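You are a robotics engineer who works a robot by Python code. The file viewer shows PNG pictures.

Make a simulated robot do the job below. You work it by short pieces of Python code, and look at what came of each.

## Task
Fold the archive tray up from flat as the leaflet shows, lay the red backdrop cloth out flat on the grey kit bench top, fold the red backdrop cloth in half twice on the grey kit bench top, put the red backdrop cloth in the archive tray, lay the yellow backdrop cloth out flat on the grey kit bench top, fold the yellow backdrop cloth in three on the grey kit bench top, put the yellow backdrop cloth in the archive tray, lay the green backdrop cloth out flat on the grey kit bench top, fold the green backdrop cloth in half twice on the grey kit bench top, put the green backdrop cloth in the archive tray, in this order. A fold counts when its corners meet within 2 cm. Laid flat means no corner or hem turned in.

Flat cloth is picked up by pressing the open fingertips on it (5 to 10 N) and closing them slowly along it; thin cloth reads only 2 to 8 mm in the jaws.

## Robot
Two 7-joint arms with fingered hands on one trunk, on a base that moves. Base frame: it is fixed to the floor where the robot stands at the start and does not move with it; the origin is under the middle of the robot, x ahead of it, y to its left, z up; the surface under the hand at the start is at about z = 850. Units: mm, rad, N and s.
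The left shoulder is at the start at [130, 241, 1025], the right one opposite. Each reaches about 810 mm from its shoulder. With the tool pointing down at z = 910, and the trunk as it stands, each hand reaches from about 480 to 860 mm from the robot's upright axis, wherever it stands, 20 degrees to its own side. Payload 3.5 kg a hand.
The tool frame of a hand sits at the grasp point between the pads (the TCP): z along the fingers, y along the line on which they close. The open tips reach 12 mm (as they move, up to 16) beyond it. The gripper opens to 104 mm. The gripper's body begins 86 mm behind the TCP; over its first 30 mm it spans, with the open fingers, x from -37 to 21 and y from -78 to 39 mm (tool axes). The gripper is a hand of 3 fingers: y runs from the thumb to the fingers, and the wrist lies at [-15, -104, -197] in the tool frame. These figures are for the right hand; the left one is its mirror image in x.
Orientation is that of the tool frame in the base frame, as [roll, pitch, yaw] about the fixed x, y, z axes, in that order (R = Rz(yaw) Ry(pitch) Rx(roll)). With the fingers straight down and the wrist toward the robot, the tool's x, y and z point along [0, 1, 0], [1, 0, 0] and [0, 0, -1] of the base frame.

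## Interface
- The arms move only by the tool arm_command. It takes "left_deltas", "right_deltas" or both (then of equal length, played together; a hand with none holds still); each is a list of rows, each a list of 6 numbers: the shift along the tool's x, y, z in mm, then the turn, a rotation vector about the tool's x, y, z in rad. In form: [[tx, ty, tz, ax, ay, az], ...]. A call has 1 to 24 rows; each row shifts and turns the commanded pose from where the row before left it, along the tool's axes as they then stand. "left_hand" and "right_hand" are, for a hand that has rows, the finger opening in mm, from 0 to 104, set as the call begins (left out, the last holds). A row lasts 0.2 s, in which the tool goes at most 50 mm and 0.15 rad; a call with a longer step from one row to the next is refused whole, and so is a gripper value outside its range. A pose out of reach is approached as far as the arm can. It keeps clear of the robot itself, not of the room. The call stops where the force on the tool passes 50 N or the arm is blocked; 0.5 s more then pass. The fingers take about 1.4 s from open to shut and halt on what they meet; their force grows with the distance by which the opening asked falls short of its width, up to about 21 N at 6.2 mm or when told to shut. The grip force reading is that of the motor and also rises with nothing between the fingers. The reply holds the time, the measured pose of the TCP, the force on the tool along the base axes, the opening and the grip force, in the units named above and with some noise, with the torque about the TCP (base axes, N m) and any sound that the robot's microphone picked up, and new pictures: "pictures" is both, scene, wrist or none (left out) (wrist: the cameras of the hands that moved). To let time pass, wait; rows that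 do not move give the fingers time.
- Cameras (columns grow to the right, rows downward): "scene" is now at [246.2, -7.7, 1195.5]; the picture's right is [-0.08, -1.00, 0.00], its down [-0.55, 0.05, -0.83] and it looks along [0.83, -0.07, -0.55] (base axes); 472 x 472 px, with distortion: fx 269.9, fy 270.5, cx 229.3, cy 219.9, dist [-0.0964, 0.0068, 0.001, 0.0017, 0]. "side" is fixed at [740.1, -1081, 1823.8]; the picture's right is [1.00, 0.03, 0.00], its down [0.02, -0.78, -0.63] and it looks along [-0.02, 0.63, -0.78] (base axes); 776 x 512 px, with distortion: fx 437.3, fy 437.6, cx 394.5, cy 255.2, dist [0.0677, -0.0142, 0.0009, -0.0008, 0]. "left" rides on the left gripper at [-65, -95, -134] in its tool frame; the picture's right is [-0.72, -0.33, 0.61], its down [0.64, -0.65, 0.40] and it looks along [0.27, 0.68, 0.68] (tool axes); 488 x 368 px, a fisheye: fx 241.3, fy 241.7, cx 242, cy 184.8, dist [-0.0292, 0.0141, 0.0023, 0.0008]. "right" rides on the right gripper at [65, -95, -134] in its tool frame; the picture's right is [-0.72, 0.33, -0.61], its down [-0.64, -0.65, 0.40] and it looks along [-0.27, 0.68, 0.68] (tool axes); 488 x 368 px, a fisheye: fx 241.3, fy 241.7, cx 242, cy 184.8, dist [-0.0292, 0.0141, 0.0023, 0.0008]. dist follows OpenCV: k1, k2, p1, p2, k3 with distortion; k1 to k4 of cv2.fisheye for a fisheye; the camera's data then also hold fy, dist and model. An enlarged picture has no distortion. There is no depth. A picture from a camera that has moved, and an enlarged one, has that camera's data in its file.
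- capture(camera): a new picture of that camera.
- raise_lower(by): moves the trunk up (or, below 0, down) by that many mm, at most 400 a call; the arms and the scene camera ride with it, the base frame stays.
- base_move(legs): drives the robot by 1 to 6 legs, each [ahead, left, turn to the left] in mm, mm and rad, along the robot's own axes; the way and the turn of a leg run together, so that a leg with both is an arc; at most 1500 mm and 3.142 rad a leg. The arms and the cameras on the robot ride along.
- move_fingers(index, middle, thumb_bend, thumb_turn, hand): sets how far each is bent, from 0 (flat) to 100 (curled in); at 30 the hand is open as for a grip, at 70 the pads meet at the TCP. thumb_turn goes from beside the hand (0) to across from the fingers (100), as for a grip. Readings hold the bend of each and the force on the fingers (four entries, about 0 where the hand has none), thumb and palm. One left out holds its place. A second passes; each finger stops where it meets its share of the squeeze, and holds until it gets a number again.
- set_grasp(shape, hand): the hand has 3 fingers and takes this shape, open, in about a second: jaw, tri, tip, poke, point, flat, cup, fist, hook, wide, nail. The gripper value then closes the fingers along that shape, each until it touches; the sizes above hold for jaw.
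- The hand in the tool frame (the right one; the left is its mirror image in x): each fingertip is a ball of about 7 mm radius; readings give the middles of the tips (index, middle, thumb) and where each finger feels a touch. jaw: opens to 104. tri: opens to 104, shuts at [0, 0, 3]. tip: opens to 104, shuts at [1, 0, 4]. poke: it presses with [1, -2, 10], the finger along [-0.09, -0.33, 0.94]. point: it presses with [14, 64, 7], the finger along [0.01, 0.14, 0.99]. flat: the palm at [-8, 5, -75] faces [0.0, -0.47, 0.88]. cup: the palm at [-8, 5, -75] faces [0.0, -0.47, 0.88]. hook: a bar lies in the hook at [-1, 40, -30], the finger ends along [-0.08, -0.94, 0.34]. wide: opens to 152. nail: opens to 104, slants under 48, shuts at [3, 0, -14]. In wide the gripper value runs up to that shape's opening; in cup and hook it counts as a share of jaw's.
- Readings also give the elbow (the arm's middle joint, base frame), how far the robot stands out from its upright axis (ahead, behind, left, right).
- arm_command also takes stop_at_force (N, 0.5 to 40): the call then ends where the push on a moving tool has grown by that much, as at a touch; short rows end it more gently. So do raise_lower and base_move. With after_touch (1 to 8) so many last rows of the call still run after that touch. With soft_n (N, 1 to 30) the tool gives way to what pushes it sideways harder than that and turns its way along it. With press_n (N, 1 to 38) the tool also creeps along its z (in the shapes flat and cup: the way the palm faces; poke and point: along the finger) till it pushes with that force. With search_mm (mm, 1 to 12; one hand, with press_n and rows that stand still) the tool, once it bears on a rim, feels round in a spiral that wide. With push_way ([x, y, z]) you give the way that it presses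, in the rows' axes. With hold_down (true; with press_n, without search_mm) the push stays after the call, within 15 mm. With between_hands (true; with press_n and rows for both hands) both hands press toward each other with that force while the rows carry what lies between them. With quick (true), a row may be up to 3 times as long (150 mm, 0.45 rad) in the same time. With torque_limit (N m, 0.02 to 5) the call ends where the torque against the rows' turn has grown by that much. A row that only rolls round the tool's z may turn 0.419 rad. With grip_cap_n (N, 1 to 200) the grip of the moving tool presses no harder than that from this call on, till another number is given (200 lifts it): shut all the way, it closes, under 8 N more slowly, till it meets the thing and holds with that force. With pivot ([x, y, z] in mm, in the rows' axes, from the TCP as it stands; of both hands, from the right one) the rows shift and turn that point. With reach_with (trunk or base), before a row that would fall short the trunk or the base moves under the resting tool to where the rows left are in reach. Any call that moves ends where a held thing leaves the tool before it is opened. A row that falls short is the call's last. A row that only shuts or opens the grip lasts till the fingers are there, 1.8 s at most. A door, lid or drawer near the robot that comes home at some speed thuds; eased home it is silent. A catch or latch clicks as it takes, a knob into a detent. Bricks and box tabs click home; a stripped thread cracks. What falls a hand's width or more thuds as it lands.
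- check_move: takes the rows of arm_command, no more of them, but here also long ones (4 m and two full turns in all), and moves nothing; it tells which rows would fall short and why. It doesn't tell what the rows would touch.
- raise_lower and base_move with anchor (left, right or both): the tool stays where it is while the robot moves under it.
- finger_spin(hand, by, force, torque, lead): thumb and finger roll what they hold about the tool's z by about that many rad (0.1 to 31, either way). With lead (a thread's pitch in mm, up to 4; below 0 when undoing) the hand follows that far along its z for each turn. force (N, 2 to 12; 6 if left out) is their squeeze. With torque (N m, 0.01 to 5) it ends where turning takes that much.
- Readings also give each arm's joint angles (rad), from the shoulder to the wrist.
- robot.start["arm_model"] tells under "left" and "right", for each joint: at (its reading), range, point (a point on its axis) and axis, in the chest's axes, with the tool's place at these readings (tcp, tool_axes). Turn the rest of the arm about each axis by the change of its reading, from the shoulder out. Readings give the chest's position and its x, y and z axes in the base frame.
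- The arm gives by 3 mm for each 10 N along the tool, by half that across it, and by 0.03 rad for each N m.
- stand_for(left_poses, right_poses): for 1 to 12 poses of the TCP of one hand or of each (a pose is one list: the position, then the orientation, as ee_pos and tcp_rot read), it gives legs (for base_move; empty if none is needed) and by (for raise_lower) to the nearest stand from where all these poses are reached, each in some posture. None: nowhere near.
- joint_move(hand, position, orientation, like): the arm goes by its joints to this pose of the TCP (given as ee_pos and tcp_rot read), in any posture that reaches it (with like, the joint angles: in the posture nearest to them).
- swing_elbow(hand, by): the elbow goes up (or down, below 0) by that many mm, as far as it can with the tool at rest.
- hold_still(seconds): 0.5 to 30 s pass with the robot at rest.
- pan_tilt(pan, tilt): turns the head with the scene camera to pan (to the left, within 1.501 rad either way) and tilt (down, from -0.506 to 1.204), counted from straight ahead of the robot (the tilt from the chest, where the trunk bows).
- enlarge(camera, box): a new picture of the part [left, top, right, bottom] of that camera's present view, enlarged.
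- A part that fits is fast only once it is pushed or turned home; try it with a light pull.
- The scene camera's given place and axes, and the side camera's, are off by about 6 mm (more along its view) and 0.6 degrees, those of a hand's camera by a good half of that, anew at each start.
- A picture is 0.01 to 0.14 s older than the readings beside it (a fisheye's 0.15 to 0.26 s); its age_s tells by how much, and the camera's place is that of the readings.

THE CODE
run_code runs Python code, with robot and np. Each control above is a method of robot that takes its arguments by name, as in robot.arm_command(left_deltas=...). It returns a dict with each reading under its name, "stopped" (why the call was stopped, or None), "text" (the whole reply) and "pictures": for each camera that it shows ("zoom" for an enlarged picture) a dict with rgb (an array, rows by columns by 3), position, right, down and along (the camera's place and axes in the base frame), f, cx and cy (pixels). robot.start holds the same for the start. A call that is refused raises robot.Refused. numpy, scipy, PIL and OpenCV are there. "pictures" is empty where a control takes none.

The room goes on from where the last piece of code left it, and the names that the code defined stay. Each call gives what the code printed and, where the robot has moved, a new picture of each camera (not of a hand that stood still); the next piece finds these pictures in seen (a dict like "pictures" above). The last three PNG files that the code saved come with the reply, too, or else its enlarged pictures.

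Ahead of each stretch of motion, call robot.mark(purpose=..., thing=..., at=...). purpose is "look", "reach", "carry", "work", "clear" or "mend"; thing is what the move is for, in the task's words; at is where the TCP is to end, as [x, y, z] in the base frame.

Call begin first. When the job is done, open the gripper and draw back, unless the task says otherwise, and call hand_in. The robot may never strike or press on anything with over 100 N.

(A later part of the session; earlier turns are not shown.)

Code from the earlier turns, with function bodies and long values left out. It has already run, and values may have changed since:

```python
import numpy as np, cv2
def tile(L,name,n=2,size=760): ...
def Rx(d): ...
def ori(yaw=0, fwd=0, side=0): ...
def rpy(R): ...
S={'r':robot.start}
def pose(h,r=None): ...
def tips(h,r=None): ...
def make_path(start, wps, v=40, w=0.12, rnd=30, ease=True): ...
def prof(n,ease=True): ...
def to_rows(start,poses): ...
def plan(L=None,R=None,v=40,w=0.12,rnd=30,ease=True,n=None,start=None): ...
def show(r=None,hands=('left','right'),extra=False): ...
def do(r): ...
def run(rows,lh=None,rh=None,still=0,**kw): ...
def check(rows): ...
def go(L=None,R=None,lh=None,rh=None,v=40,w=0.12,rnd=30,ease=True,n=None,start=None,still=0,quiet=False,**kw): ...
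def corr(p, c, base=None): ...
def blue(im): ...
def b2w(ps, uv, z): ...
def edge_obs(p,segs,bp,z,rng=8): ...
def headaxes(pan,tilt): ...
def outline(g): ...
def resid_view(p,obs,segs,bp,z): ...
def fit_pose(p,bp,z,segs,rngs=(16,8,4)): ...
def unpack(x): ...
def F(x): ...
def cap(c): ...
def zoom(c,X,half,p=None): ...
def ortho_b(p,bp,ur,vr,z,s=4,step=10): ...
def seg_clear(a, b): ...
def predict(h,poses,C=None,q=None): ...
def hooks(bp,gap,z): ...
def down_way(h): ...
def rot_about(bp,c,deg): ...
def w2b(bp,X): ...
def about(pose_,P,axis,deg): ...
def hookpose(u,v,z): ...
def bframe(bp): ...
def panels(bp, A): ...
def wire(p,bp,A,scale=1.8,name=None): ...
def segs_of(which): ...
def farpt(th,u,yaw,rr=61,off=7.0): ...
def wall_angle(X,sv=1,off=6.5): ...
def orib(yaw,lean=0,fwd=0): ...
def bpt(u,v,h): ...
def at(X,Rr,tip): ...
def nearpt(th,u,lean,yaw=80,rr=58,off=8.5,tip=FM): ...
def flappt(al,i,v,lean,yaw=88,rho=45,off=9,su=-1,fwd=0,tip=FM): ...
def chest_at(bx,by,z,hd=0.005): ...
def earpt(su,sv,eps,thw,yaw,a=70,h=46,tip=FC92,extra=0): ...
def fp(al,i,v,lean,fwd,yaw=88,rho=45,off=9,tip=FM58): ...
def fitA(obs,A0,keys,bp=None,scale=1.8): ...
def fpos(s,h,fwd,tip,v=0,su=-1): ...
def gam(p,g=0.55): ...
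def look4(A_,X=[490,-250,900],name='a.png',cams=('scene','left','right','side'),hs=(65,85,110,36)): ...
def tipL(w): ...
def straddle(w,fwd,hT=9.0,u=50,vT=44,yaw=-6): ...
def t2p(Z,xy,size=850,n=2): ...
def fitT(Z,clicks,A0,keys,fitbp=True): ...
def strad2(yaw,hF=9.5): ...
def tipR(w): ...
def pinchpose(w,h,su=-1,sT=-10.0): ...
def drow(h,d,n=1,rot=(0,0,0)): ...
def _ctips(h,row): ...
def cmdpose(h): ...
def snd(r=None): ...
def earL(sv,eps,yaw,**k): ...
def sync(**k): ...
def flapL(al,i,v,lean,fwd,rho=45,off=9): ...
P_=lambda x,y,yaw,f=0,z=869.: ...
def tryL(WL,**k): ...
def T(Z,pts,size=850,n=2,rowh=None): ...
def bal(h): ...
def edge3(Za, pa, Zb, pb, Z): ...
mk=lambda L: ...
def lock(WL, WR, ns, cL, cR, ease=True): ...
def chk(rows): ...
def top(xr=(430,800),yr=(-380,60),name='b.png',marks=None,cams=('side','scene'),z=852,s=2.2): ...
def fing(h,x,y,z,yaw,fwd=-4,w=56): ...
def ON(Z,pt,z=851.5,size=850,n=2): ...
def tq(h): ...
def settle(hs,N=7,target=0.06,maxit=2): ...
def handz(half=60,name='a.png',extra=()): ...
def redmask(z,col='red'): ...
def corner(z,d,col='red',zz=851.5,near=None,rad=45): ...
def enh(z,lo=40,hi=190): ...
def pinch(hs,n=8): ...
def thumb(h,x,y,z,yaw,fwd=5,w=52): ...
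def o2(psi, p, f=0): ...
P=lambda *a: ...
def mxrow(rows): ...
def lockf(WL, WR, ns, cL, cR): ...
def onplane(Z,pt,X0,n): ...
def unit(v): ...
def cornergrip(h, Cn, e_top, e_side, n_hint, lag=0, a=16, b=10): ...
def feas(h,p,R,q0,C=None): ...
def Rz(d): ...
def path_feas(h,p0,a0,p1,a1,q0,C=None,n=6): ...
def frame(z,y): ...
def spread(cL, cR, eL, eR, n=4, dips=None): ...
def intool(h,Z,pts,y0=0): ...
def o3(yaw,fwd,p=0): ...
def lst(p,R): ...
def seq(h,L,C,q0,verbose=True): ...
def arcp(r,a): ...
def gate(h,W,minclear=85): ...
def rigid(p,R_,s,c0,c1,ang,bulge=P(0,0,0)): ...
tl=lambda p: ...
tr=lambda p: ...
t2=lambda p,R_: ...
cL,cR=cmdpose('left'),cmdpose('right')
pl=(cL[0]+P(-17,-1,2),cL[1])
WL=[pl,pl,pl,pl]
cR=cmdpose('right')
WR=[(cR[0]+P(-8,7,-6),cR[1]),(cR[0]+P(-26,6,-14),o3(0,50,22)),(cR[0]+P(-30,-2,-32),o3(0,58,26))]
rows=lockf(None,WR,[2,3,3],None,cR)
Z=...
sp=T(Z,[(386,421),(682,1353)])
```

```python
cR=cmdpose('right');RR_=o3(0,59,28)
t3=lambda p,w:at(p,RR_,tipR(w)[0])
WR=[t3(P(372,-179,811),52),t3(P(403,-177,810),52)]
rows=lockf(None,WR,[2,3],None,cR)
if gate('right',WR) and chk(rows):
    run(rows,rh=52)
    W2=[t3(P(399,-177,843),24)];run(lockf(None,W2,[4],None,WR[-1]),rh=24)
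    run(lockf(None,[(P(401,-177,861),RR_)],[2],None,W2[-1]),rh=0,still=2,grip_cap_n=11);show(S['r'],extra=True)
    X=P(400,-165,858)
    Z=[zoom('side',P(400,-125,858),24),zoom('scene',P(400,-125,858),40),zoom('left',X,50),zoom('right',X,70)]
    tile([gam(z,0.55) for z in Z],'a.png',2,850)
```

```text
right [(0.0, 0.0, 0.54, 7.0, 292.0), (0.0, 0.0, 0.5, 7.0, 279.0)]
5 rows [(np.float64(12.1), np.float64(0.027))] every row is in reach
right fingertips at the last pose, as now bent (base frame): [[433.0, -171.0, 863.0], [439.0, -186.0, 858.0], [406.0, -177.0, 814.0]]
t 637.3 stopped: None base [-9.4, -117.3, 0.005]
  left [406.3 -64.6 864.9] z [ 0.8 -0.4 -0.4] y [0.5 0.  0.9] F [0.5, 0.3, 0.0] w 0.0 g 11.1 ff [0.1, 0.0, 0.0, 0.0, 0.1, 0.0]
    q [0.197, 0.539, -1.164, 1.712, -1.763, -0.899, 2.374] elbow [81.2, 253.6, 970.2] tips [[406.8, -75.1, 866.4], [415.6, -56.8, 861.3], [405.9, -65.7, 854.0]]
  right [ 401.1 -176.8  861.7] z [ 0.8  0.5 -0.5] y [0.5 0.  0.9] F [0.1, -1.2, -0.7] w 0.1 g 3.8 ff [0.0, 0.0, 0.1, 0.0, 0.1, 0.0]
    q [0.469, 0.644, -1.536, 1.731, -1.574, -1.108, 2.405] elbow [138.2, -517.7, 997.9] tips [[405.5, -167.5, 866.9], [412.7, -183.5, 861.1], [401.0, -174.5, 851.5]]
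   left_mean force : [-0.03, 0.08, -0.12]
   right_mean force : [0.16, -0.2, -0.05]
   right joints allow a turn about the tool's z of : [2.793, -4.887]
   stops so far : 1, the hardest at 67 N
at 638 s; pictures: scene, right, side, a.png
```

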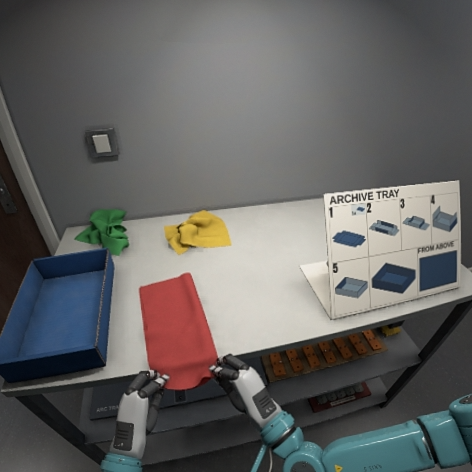

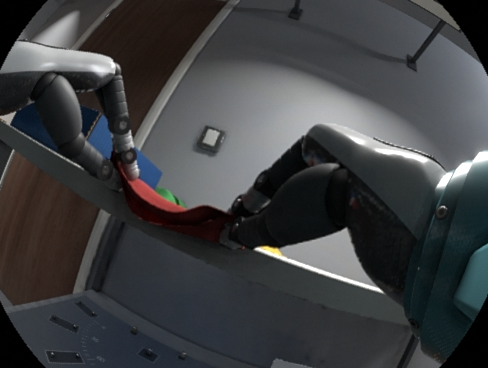

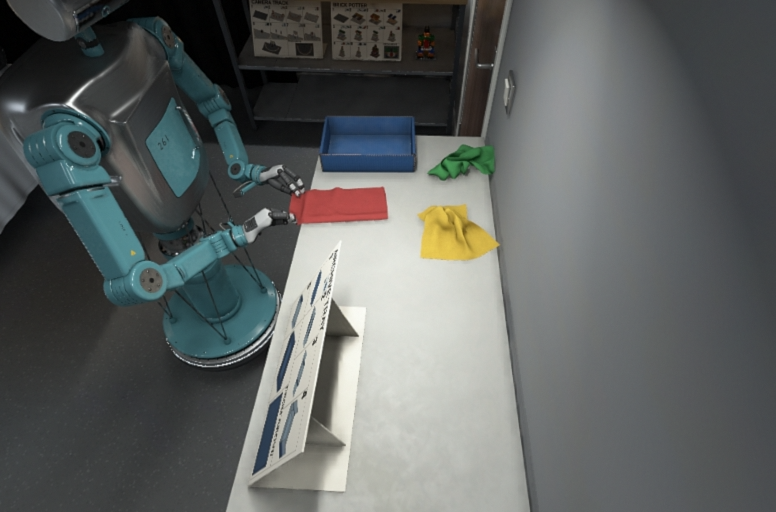

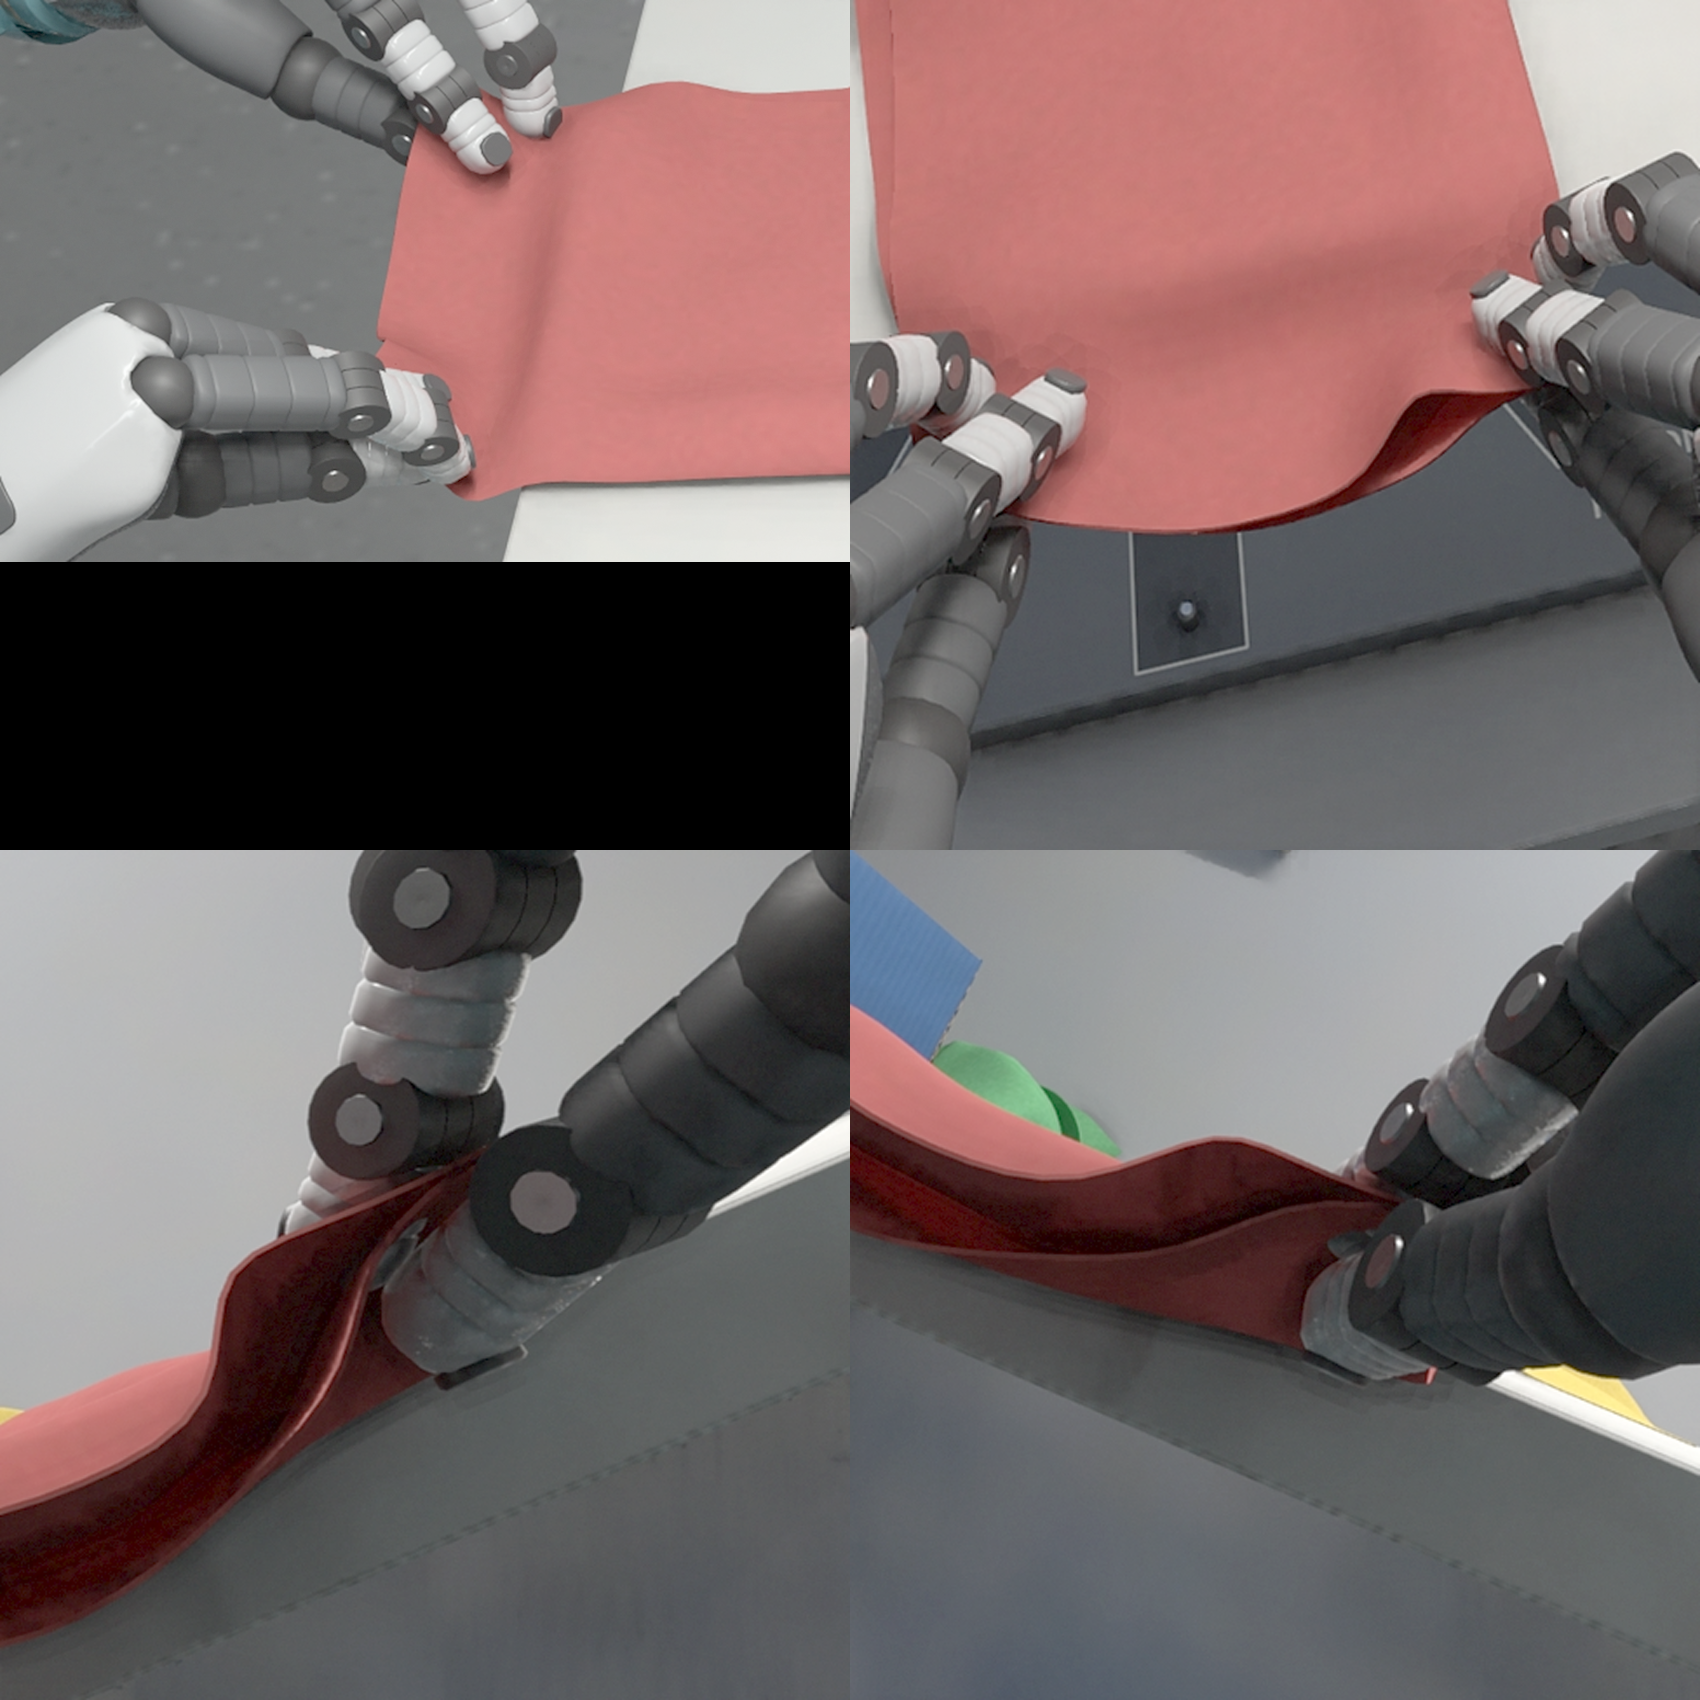

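```python
cL,cR=cmdpose('left'),cmdpose('right')
path=[(415,905,50),(455,1000,32),(485,1100,18),(492,1178,12)]
ys=[(-63,-179),(-61,-180),(-60,-180),(-60,-180)]
WL=[(P(x+(2 if i==0 else 0),ys[i][0],z),o3(0,f,-28)) for i,(x,z,f) in enumerate(path)];WR=[(P(x,ys[i][1],z),o3(0,f,28)) for i,(x,z,f) in enumerate(path)]
rows=lockf(WL,WR,[3,5,5,5],cL,cR)
gate('left',WL)
if gate('right',WR) and chk(rows):
    robot.mark(purpose='work',thing='red backdrop cloth',at=[492,-60,1178])
    run(rows,lh=0,rh=0,still=4,grip_cap_n=12);show(S['r'],extra=True)
    X=P(500,-120,1020)
    Z=[zoom('side',X,70),zoom('scene',X,150),zoom('left',X,150),zoom('right',X,150)]
    tile([gam(z,0.55) for z in Z],'a.png',2,850)
```

```text
left [(0.0, 0.0, 0.52, 4.0, 416.0), (0.0, 0.0, 0.21, 4.0, 420.0), (0.0, 0.0, 0.25, 4.0, 426.0), (0.0, 0.0, 0.37, 4.0, 435.0)]
right [(0.0, 0.0, 0.51, 4.0, 286.0), (0.0, 0.0, 0.2, 4.0, 295.0), (0.0, 0.0, 0.24, 4.0, 306.0), (0.0, 0.0, 0.36, 4.0, 322.0)]
18 rows [(np.float64(22.0), np.float64(0.065)), (np.float64(22.0), np.float64(0.066))] every row is in reach
left fingertips at the last pose, as now bent (base frame): [[493.0, -70.0, 1179.0], [497.0, -52.0, 1169.0], [484.0, -61.0, 1172.0]]
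right fingertips at the last pose, as now bent (base frame): [[497.0, -172.0, 1179.0], [499.0, -186.0, 1170.0], [485.0, -177.0, 1173.0]]
t 642.3 stopped: None base [-9.4, -117.3, 0.005]
  left [ 493.3  -59.4 1177.7] z [ 0.2 -0.5 -0.9] y [ 1.  -0.   0.2] F [0.2, -2.1, 0.1] w 0.0 g 12.6 ff [0.0, 0.0, 0.0, 0.0, 0.0, 0.2]
    q [1.262, 0.55, -0.792, 2.138, 0.798, -1.532, 1.304] elbow [299.1, 263.3, 1150.1] tips [[495.7, -68.3, 1178.4], [497.1, -52.1, 1168.1], [484.9, -60.5, 1170.7]]
  right [ 492.5 -177.7 1178.8] z [ 0.2  0.5 -0.9] y [1.  0.  0.2] F [0.0, 2.9, 0.4] w 0.1 g 12.0 ff [0.1, 0.1, 0.1, 0.0, 0.0, 0.0]
    q [1.487, 0.698, -1.056, 2.142, 0.906, -1.358, 1.466] elbow [291.8, -532.8, 1208.5] tips [[497.9, -172.4, 1176.7], [498.0, -184.9, 1169.0], [485.5, -176.7, 1172.2]]
   left_mean force : [-0.19, -2.83, 0.31]
   right_mean force : [-0.34, 2.62, -0.21]
   left joints allow a turn about the tool's z of : [3.84, -1.92]
   right joints allow a turn about the tool's z of : [1.92, -3.84]
   stops so far : 1, the hardest at 67 N
at 643 s; pictures: scene, right, left, side, a.png
```

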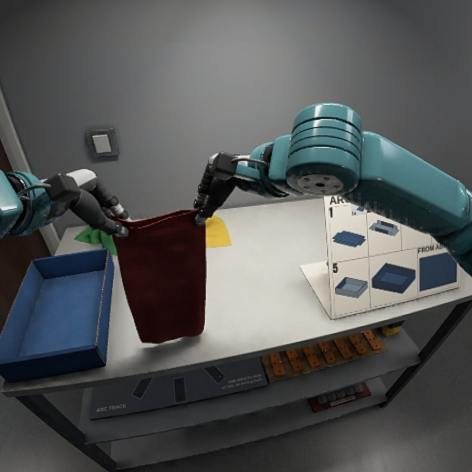

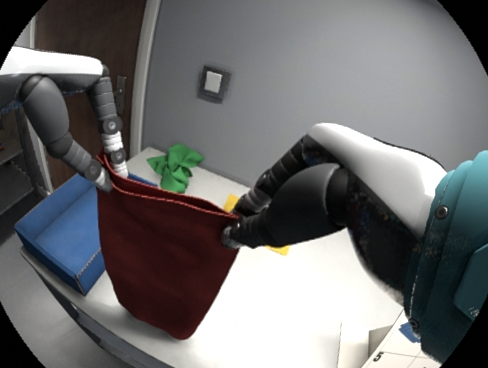

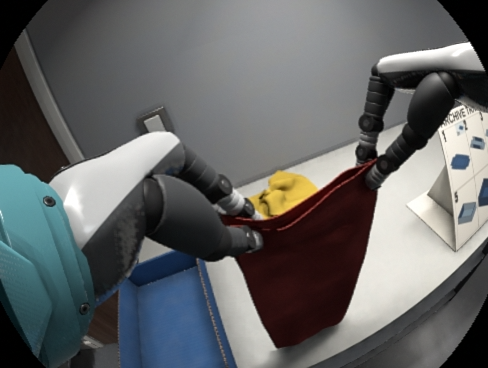

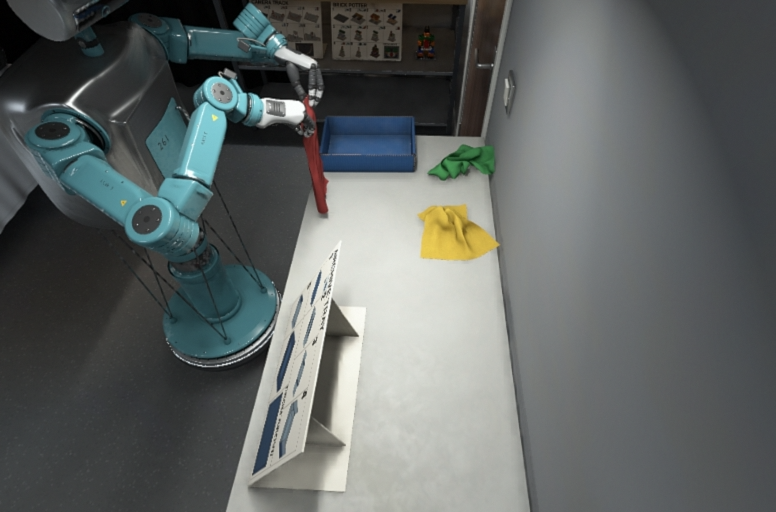

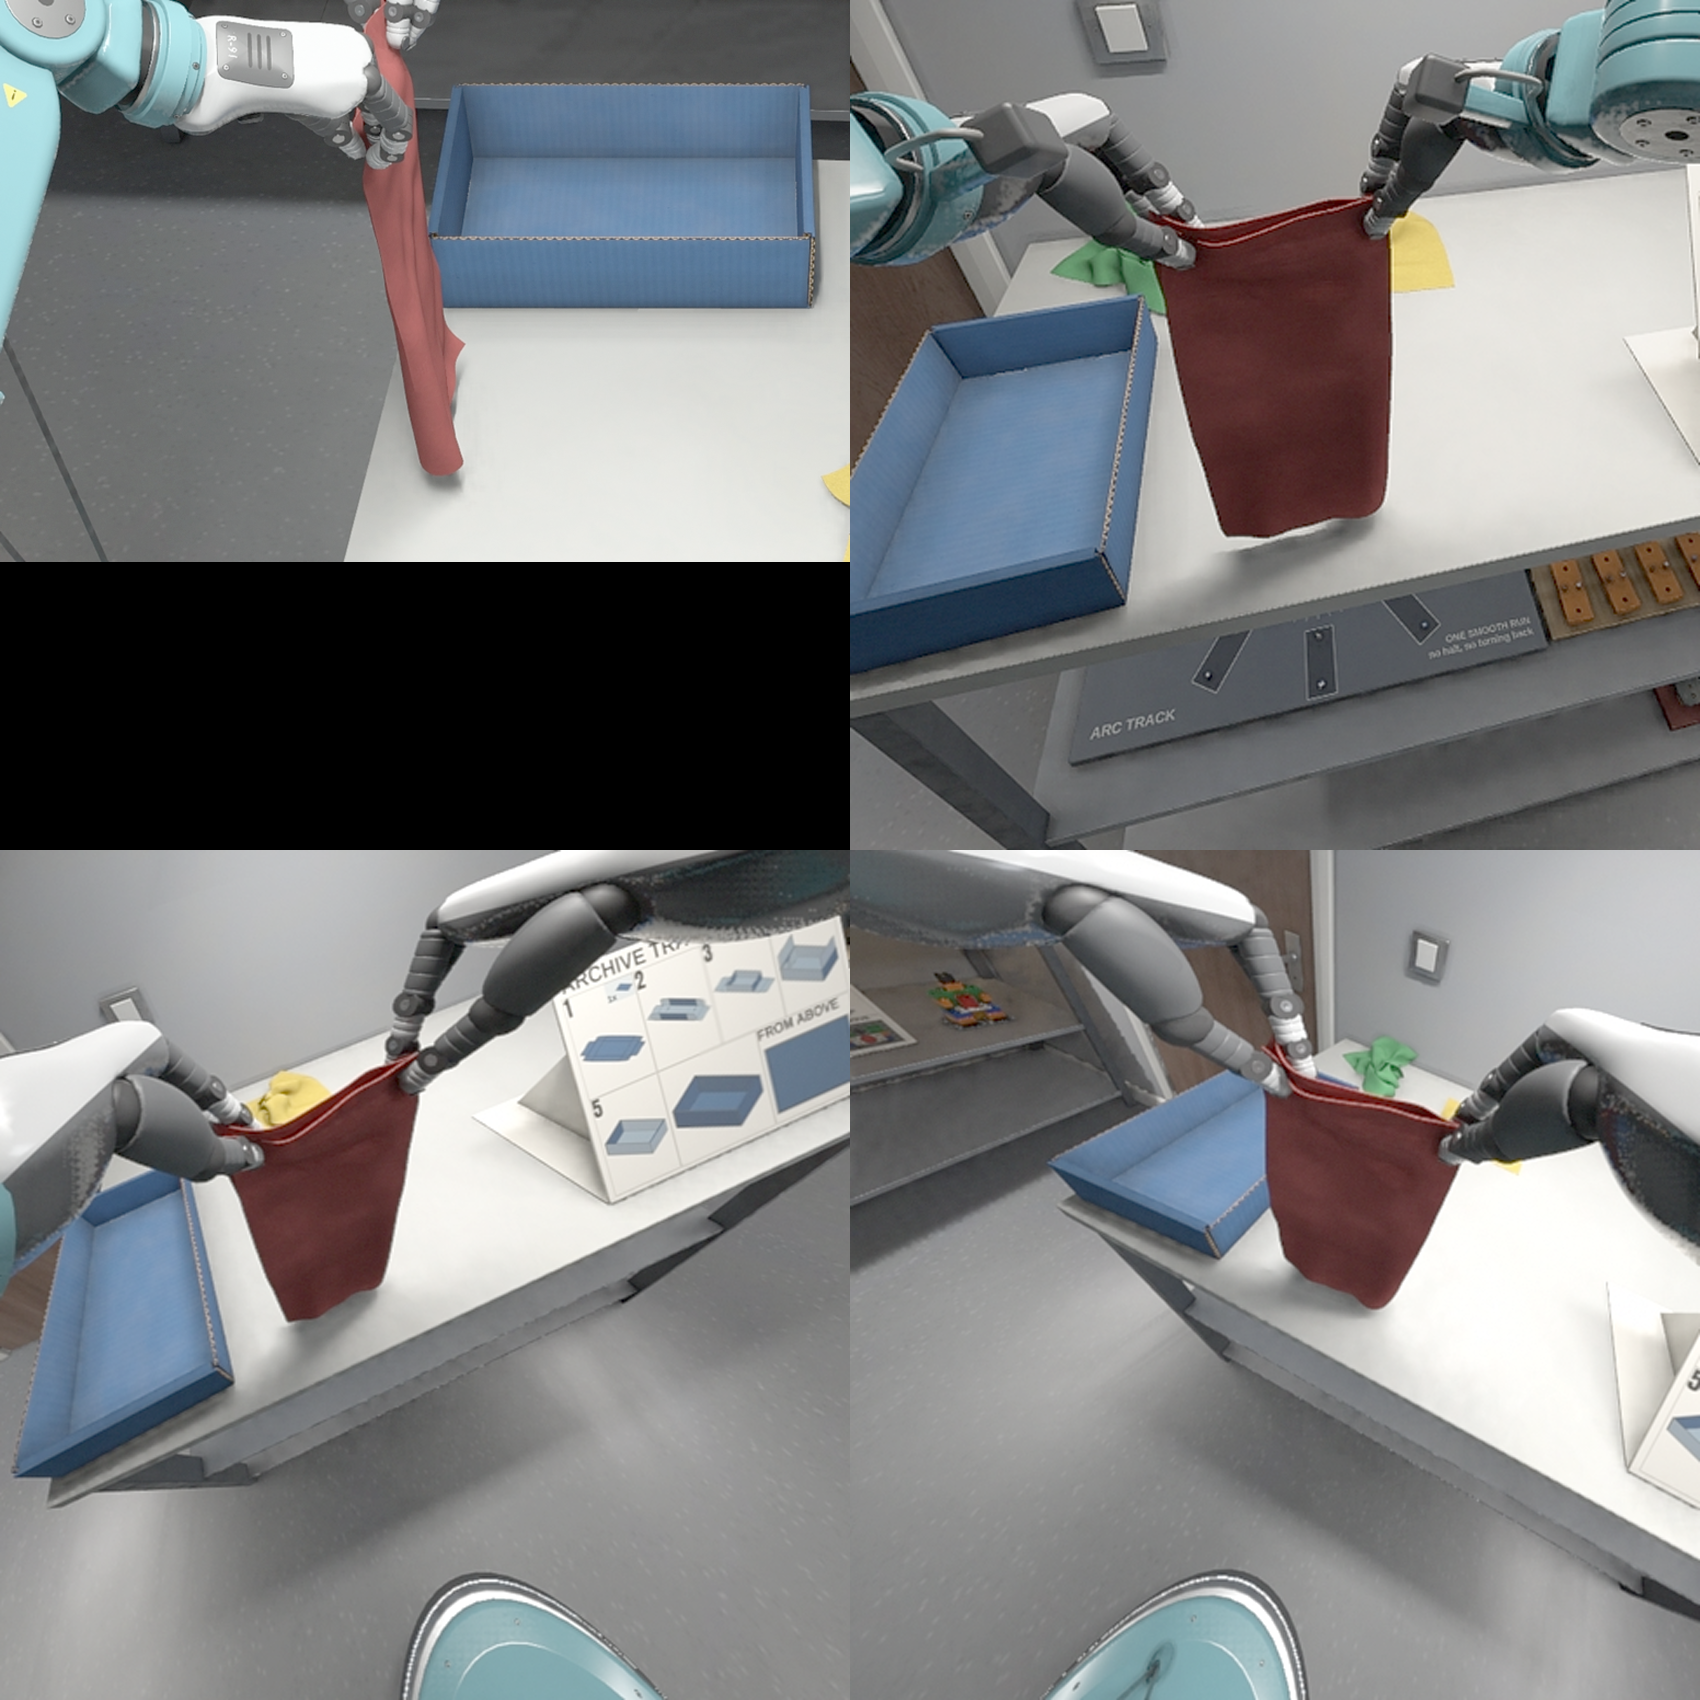

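```python
b1=T(Z,[(1224,536),(289,1322),(1283,1256)])
X=P(505,-115,880)
Z1=[zoom('side',X,26),zoom('scene',X,45),zoom('left',X,45),zoom('right',X,45)]
tile([gam(z,0.55) for z in Z1],'a.png',2,850)
```

```text
[482.6 -32.7 894.1] [3.6 1.8 5.2] [[507.1, -26.3], [494.1, -32.2], [498.6, -11.9]]
at 643 s; pictures: a.png
```

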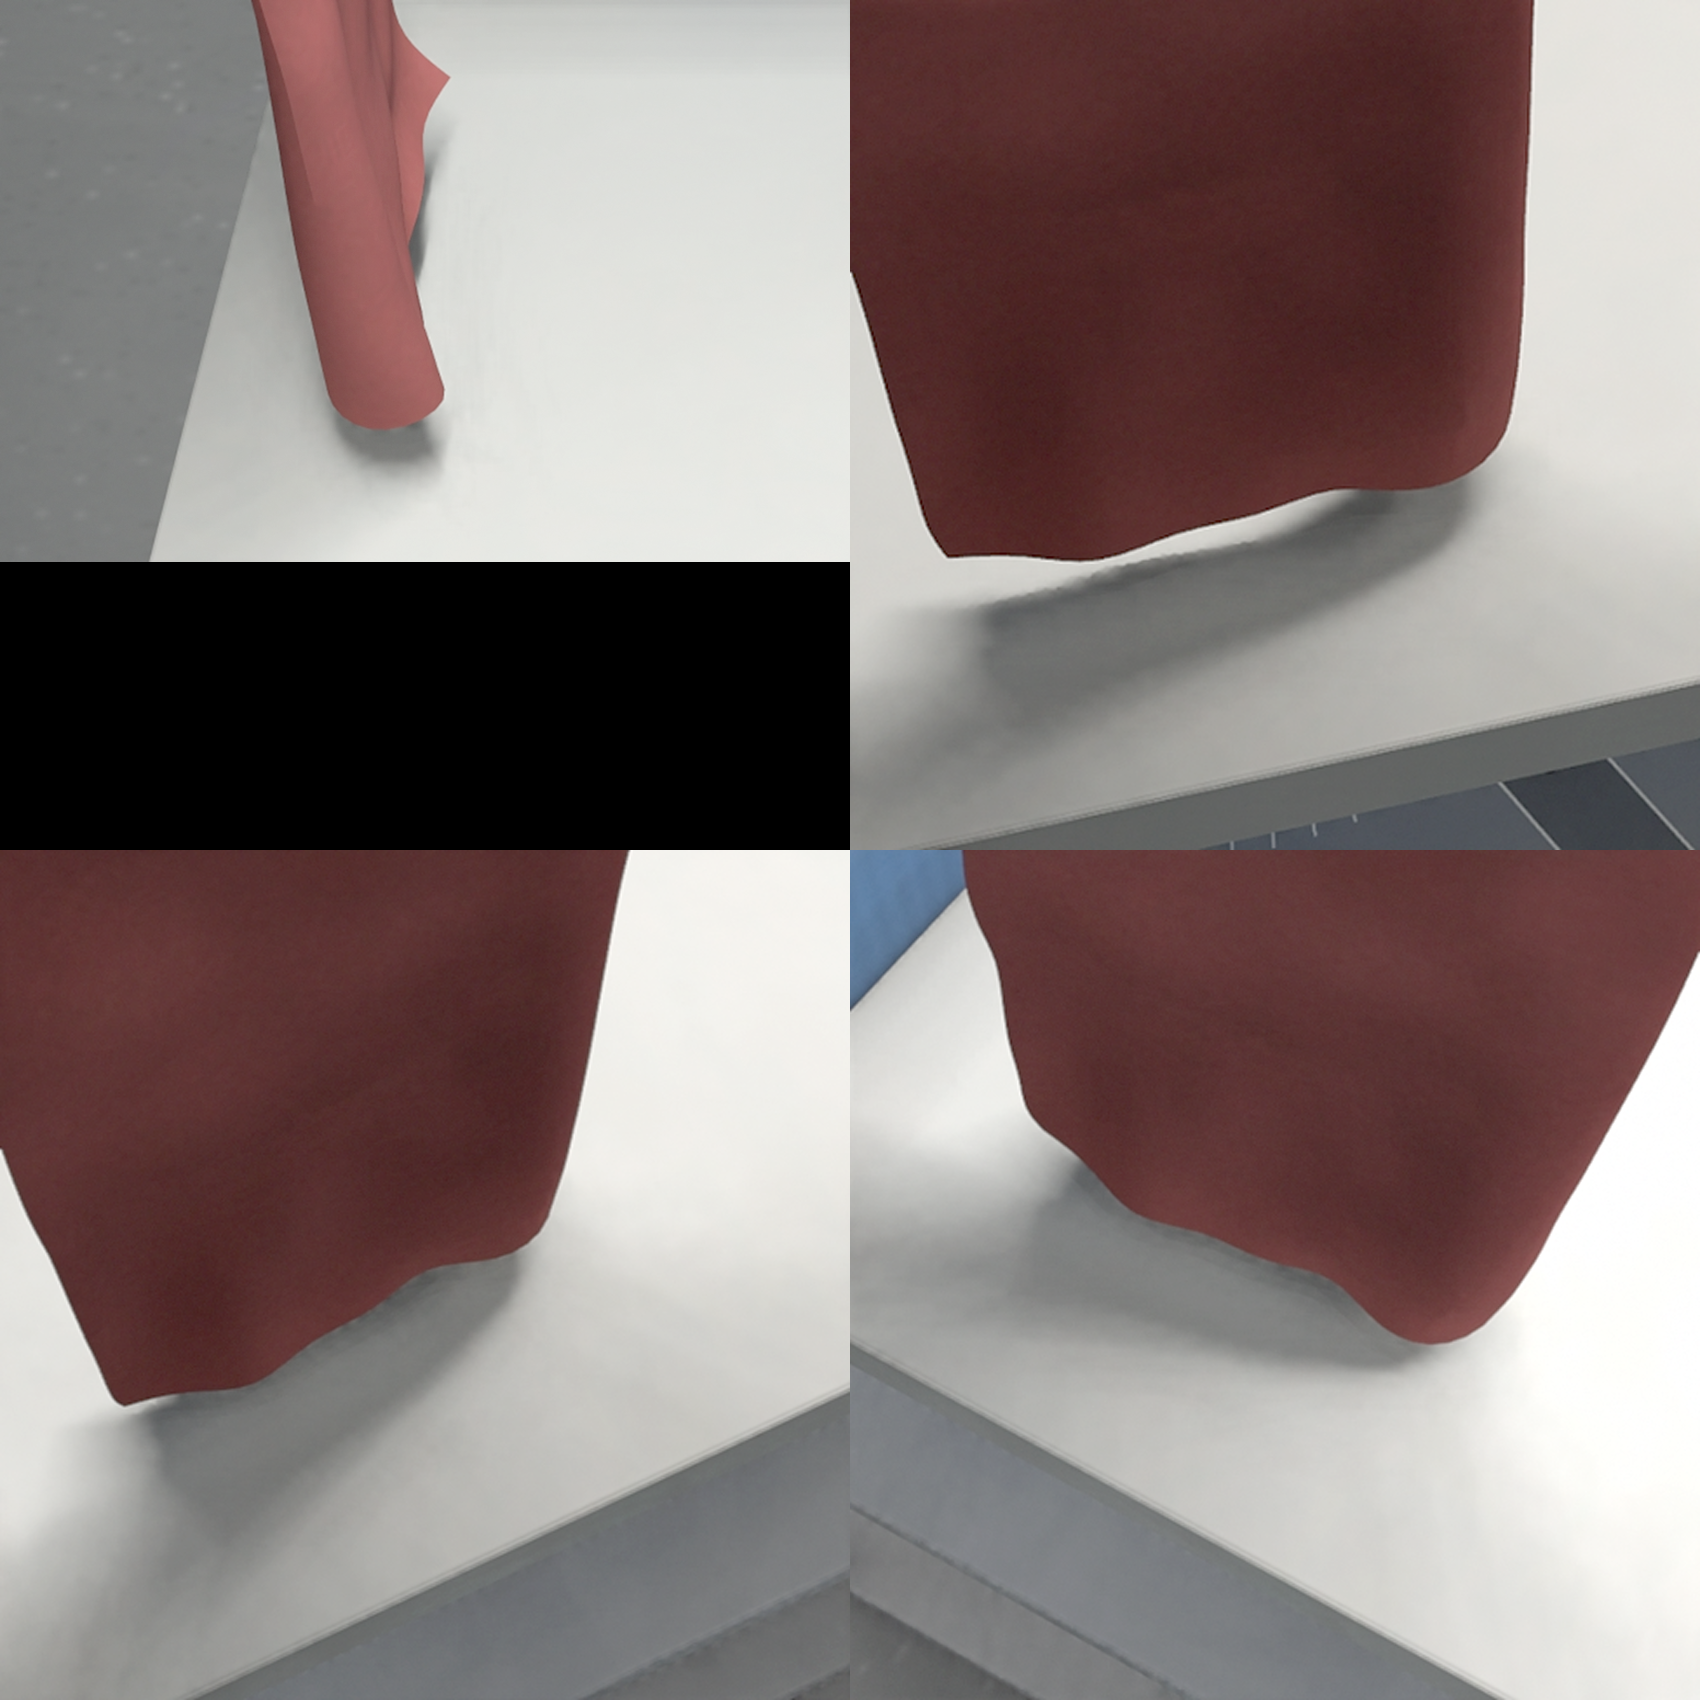

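```python
cL,cR=cmdpose('left'),cmdpose('right')
path=[(490,1157,10),(530,1139,6),(575,1106,6),(625,1060,8),(670,1004,10)]
WL=[(P(x,-62,z),o3(0,f,-28)) for x,z,f in path];WR=[(P(x,-178,z),o3(0,f,28)) for x,z,f in path]
rows=lockf(WL,WR,[3,4,4,4,5],cL,cR)
gate('left',WL)
if gate('right',WR) and chk(rows):
    robot.mark(purpose='work',thing='red backdrop cloth',at=[670,-62,1004])
    run(rows,still=2);show(S['r'])
    X=P(600,-120,900)
    Z=[zoom('side',X,45),zoom('scene',X,75),zoom('left',P(590,-120,870),120),zoom('right',P(590,-120,870),120)]
    tile([gam(z,0.6) for z in Z],'a.png',2,850)
```

```text
left [(0.0, 0.0, 0.37, 4.0, 431.0), (0.0, 0.0, 0.56, 6.0, 420.0), (0.0, 0.0, 0.71, 6.0, 413.0), (0.0, 0.0, 0.81, 2.0, 415.0), (0.0, 0.0, 0.72, 2.0, 426.0)]
right [(0.0, 0.0, 0.36, 4.0, 316.0), (0.0, 0.0, 0.56, 4.0, 294.0), (0.0, 0.0, 0.75, 4.0, 264.0), (0.0, 0.0, 0.92, 2.0, 227.0), (0.0, 0.0, 0.82, 2.0, 194.0)]
20 rows [(np.float64(17.6), np.float64(0.023)), (np.float64(17.6), np.float64(0.023))] every row is in reach
left fingertips at the last pose, as now bent (base frame): [[672.0, -71.0, 1004.0], [674.0, -55.0, 994.0], [661.0, -63.0, 998.0]]
right fingertips at the last pose, as now bent (base frame): [[675.0, -173.0, 1002.0], [676.0, -185.0, 994.0], [663.0, -177.0, 998.0]]
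t 647.6 stopped: None base [-9.5, -117.3, 0.005]
  left [ 669.8  -63.1 1003.5] z [ 0.1 -0.5 -0.9] y [ 1.  -0.   0.2] F [0.0, 0.2, -0.1] w 0.0 g 12.2 ff [0.0, 0.0, 0.1, 0.1, 0.0, 0.2]
  right [ 670.3 -178.5 1003.9] z [ 0.1  0.5 -0.9] y [1.  0.  0.2] F [-0.3, 1.7, 0.4] w 0.1 g 12.2 ff [0.0, 0.0, 0.1, 0.1, 0.0, 0.0]
   left_mean force : [0.5, -0.46, 0.24]
   right_mean force : [0.23, 0.66, 0.07]
   left joints allow a turn about the tool's z of : [1.047, -1.222]
   right joints allow a turn about the tool's z of : [1.396, -0.349]
   stops so far : 1, the hardest at 67 N
at 648 s; pictures: scene, right, left, side, a.png
```

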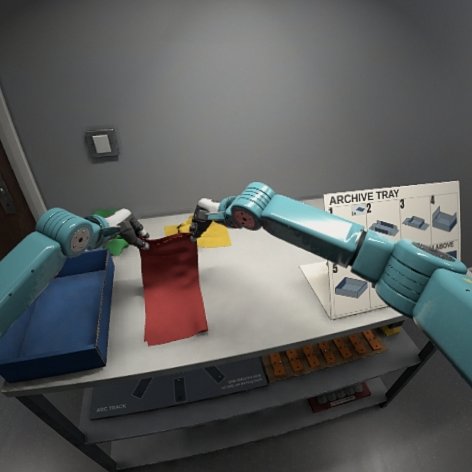

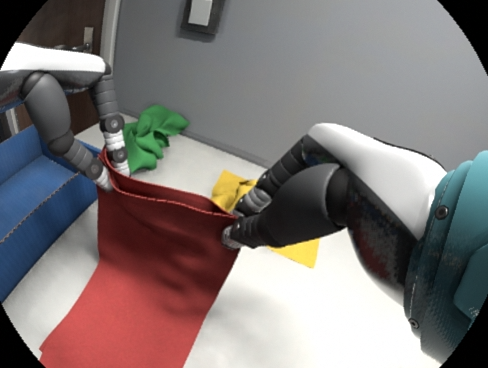

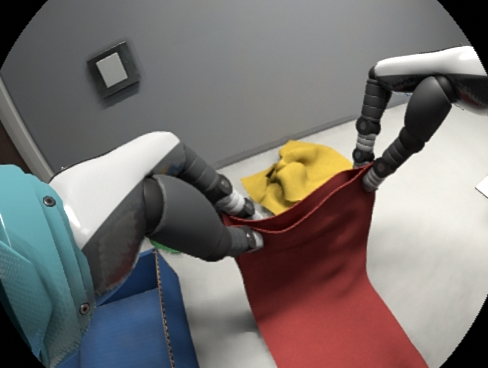

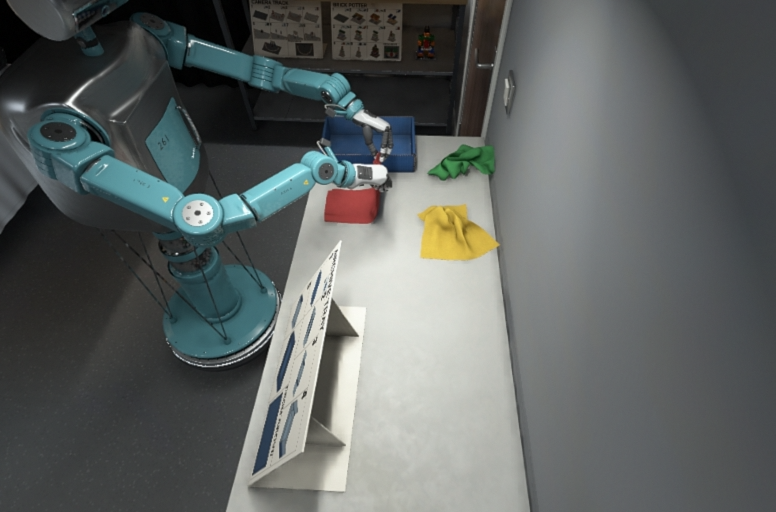

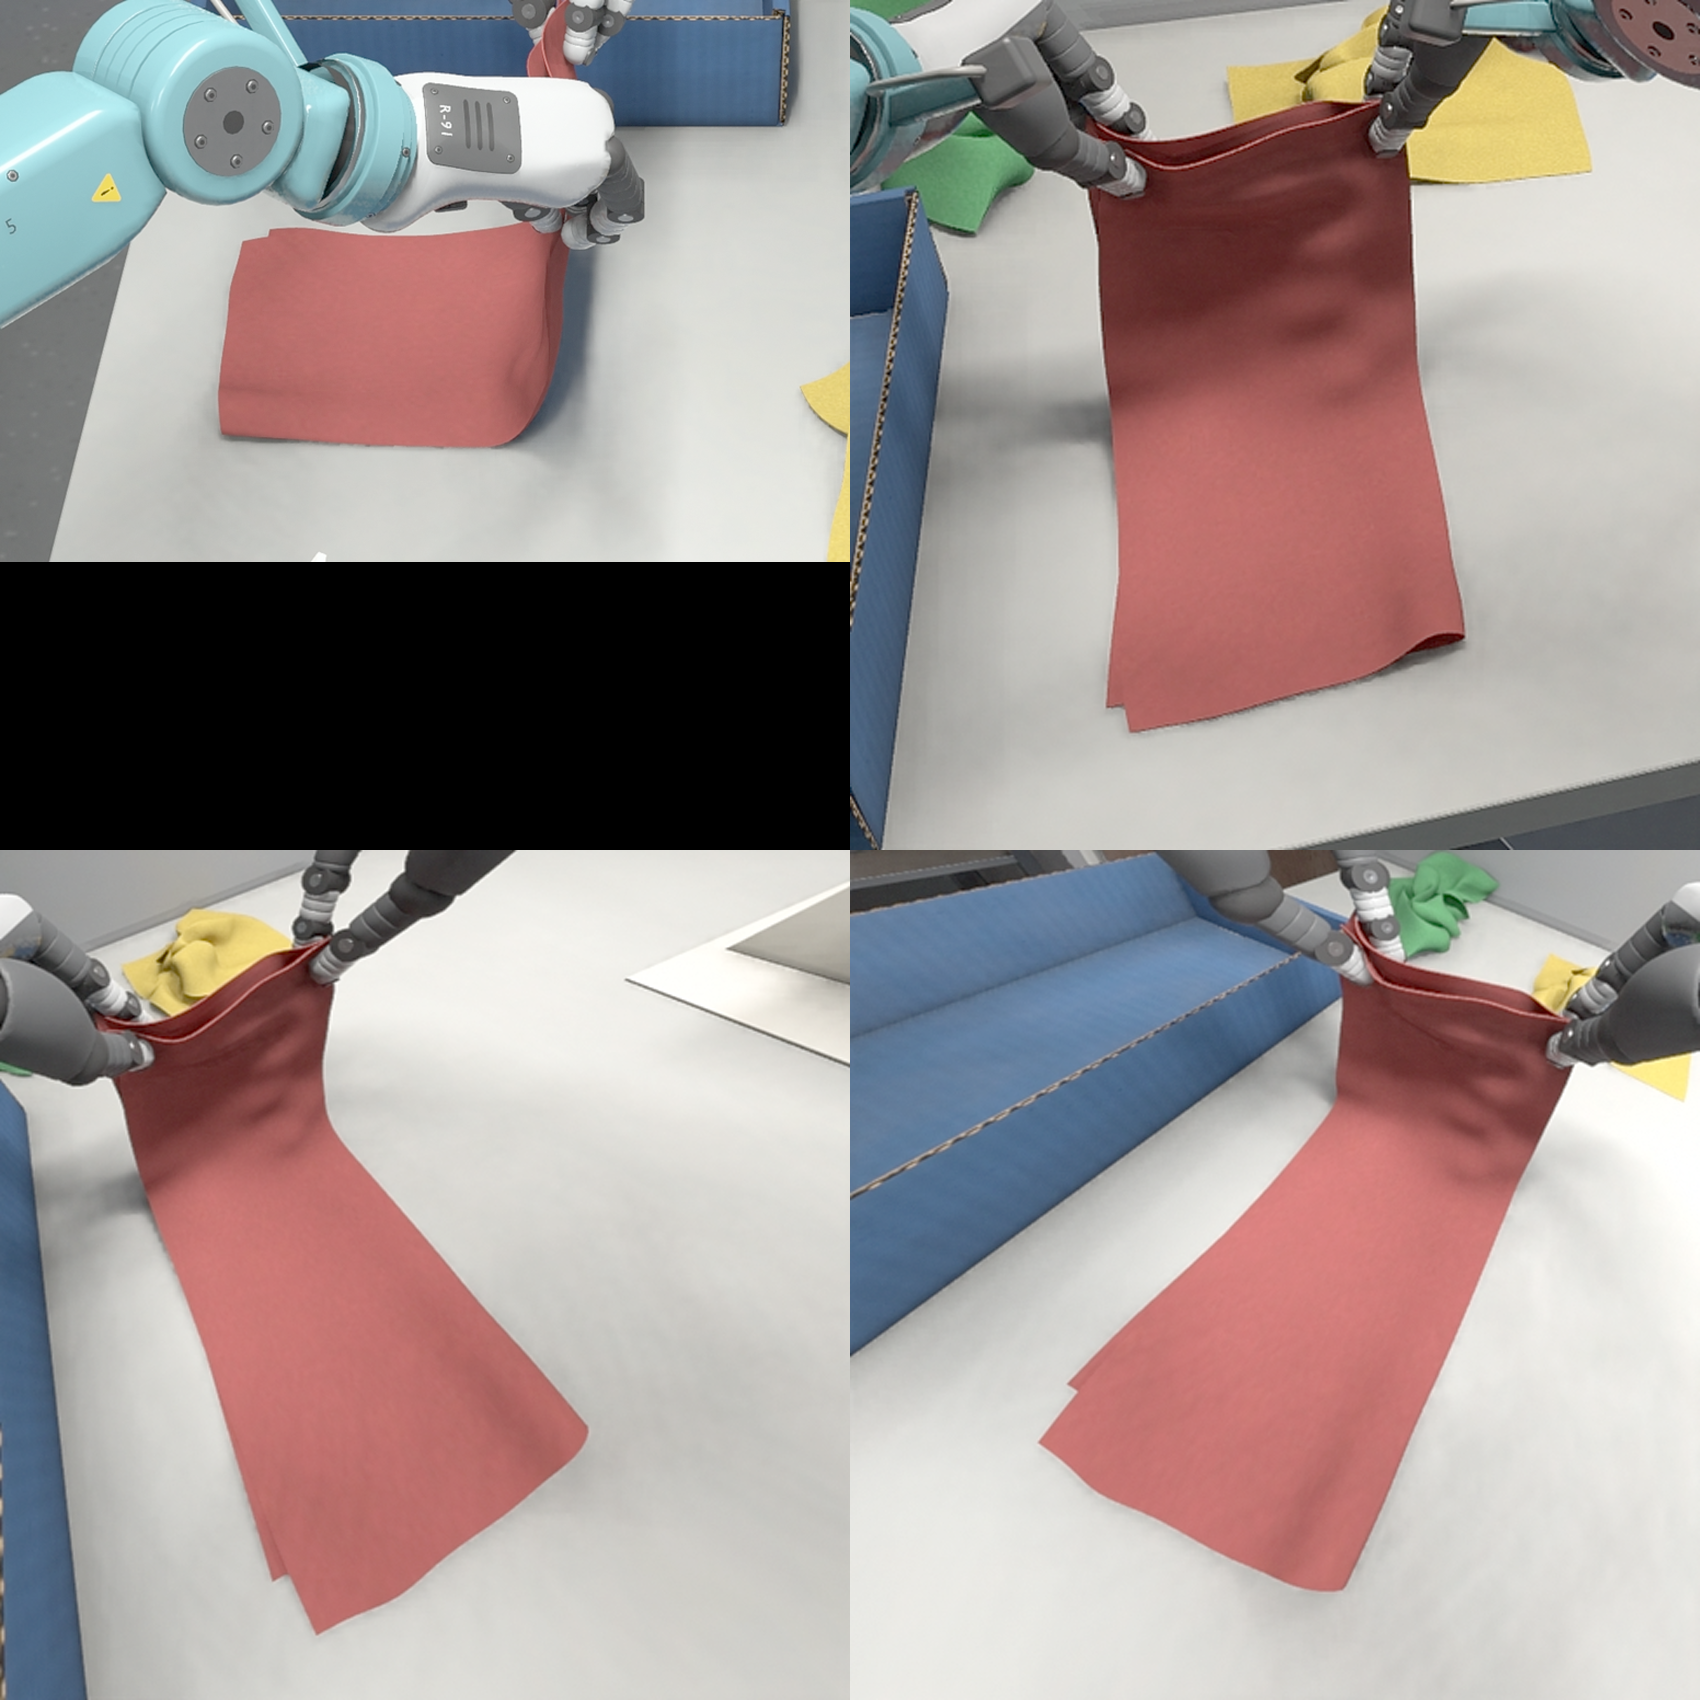

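```python
F1=T(Z,[(242,241),(1131,731),(316,1635),(1038,1442)])
F2=T(Z,[(270,229),(1107,707),(273,1581),(1067,1384)])
Fs=T(Z,[(221,434),(1465,638),(588,1430),(1344,1588)])
print('spine edge');E=edge3(Z,[(400,446),(490,446),(520,435),(540,403),(555,360),(562,300)],Z,[(588,1430),(450,1272),(335,1135),(324,1090),(326,1040),(333,985)],Z)
print('open edge');E=edge3(Z,[(1230,1233),(1300,1150),(1337,1098),(1338,1040),(1342,990)],Z,[(1119,575),(1115,470),(1108,380),(1100,290),(1098,245),(1090,190)],Z)
Z1=[zoom('left',F2,22),zoom('right',F2,22),zoom('right',pose('left')[0],36),zoom('scene',pose('left')[0],20)]
tile([gam(z,0.6) for z in Z1],'a.png',2,850)
```

```text
[494.8 -40.7 850.8] [0.6 1.1 1.2 1.3] [[495.1, -41.8], [494.8, -41.8], [493.8, -40.1], [495.6, -39.6]]
[507.9 -31.3 850.6] [0.7 0.9 1.2 1.2] [[508.5, -32.5], [507.6, -32.3], [506.8, -31.1], [508.5, -30.4]]
[ 501.5 -178.2  853. ] [0.7 0.6 1.5 1.1] [[501.6, -177.1], [503.3, -178.8], [499.7, -179.2], [501.8, -177.3]]
spine edge
[ 589.8 -180.4  848.8] 1.2
[ 631.7 -180.5  849.6] 0.5
[ 647.7 -183.3  861.2] 0.4
[ 657.5 -183.2  883.2] 0.2
[ 666.  -188.1  917.2] 0.1
[ 670.5 -190.7  958.2] 0.2
open edge
[569.2 -36.5 851.4] 0.3
[615.6 -35.9 860.6] 0.5
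[649.  -34.7 872.9] 0.1
[655.5 -42.  936.6] 0.5
[662.2 -46.  975.8] 0.1
at 648 s; pictures: a.png
```

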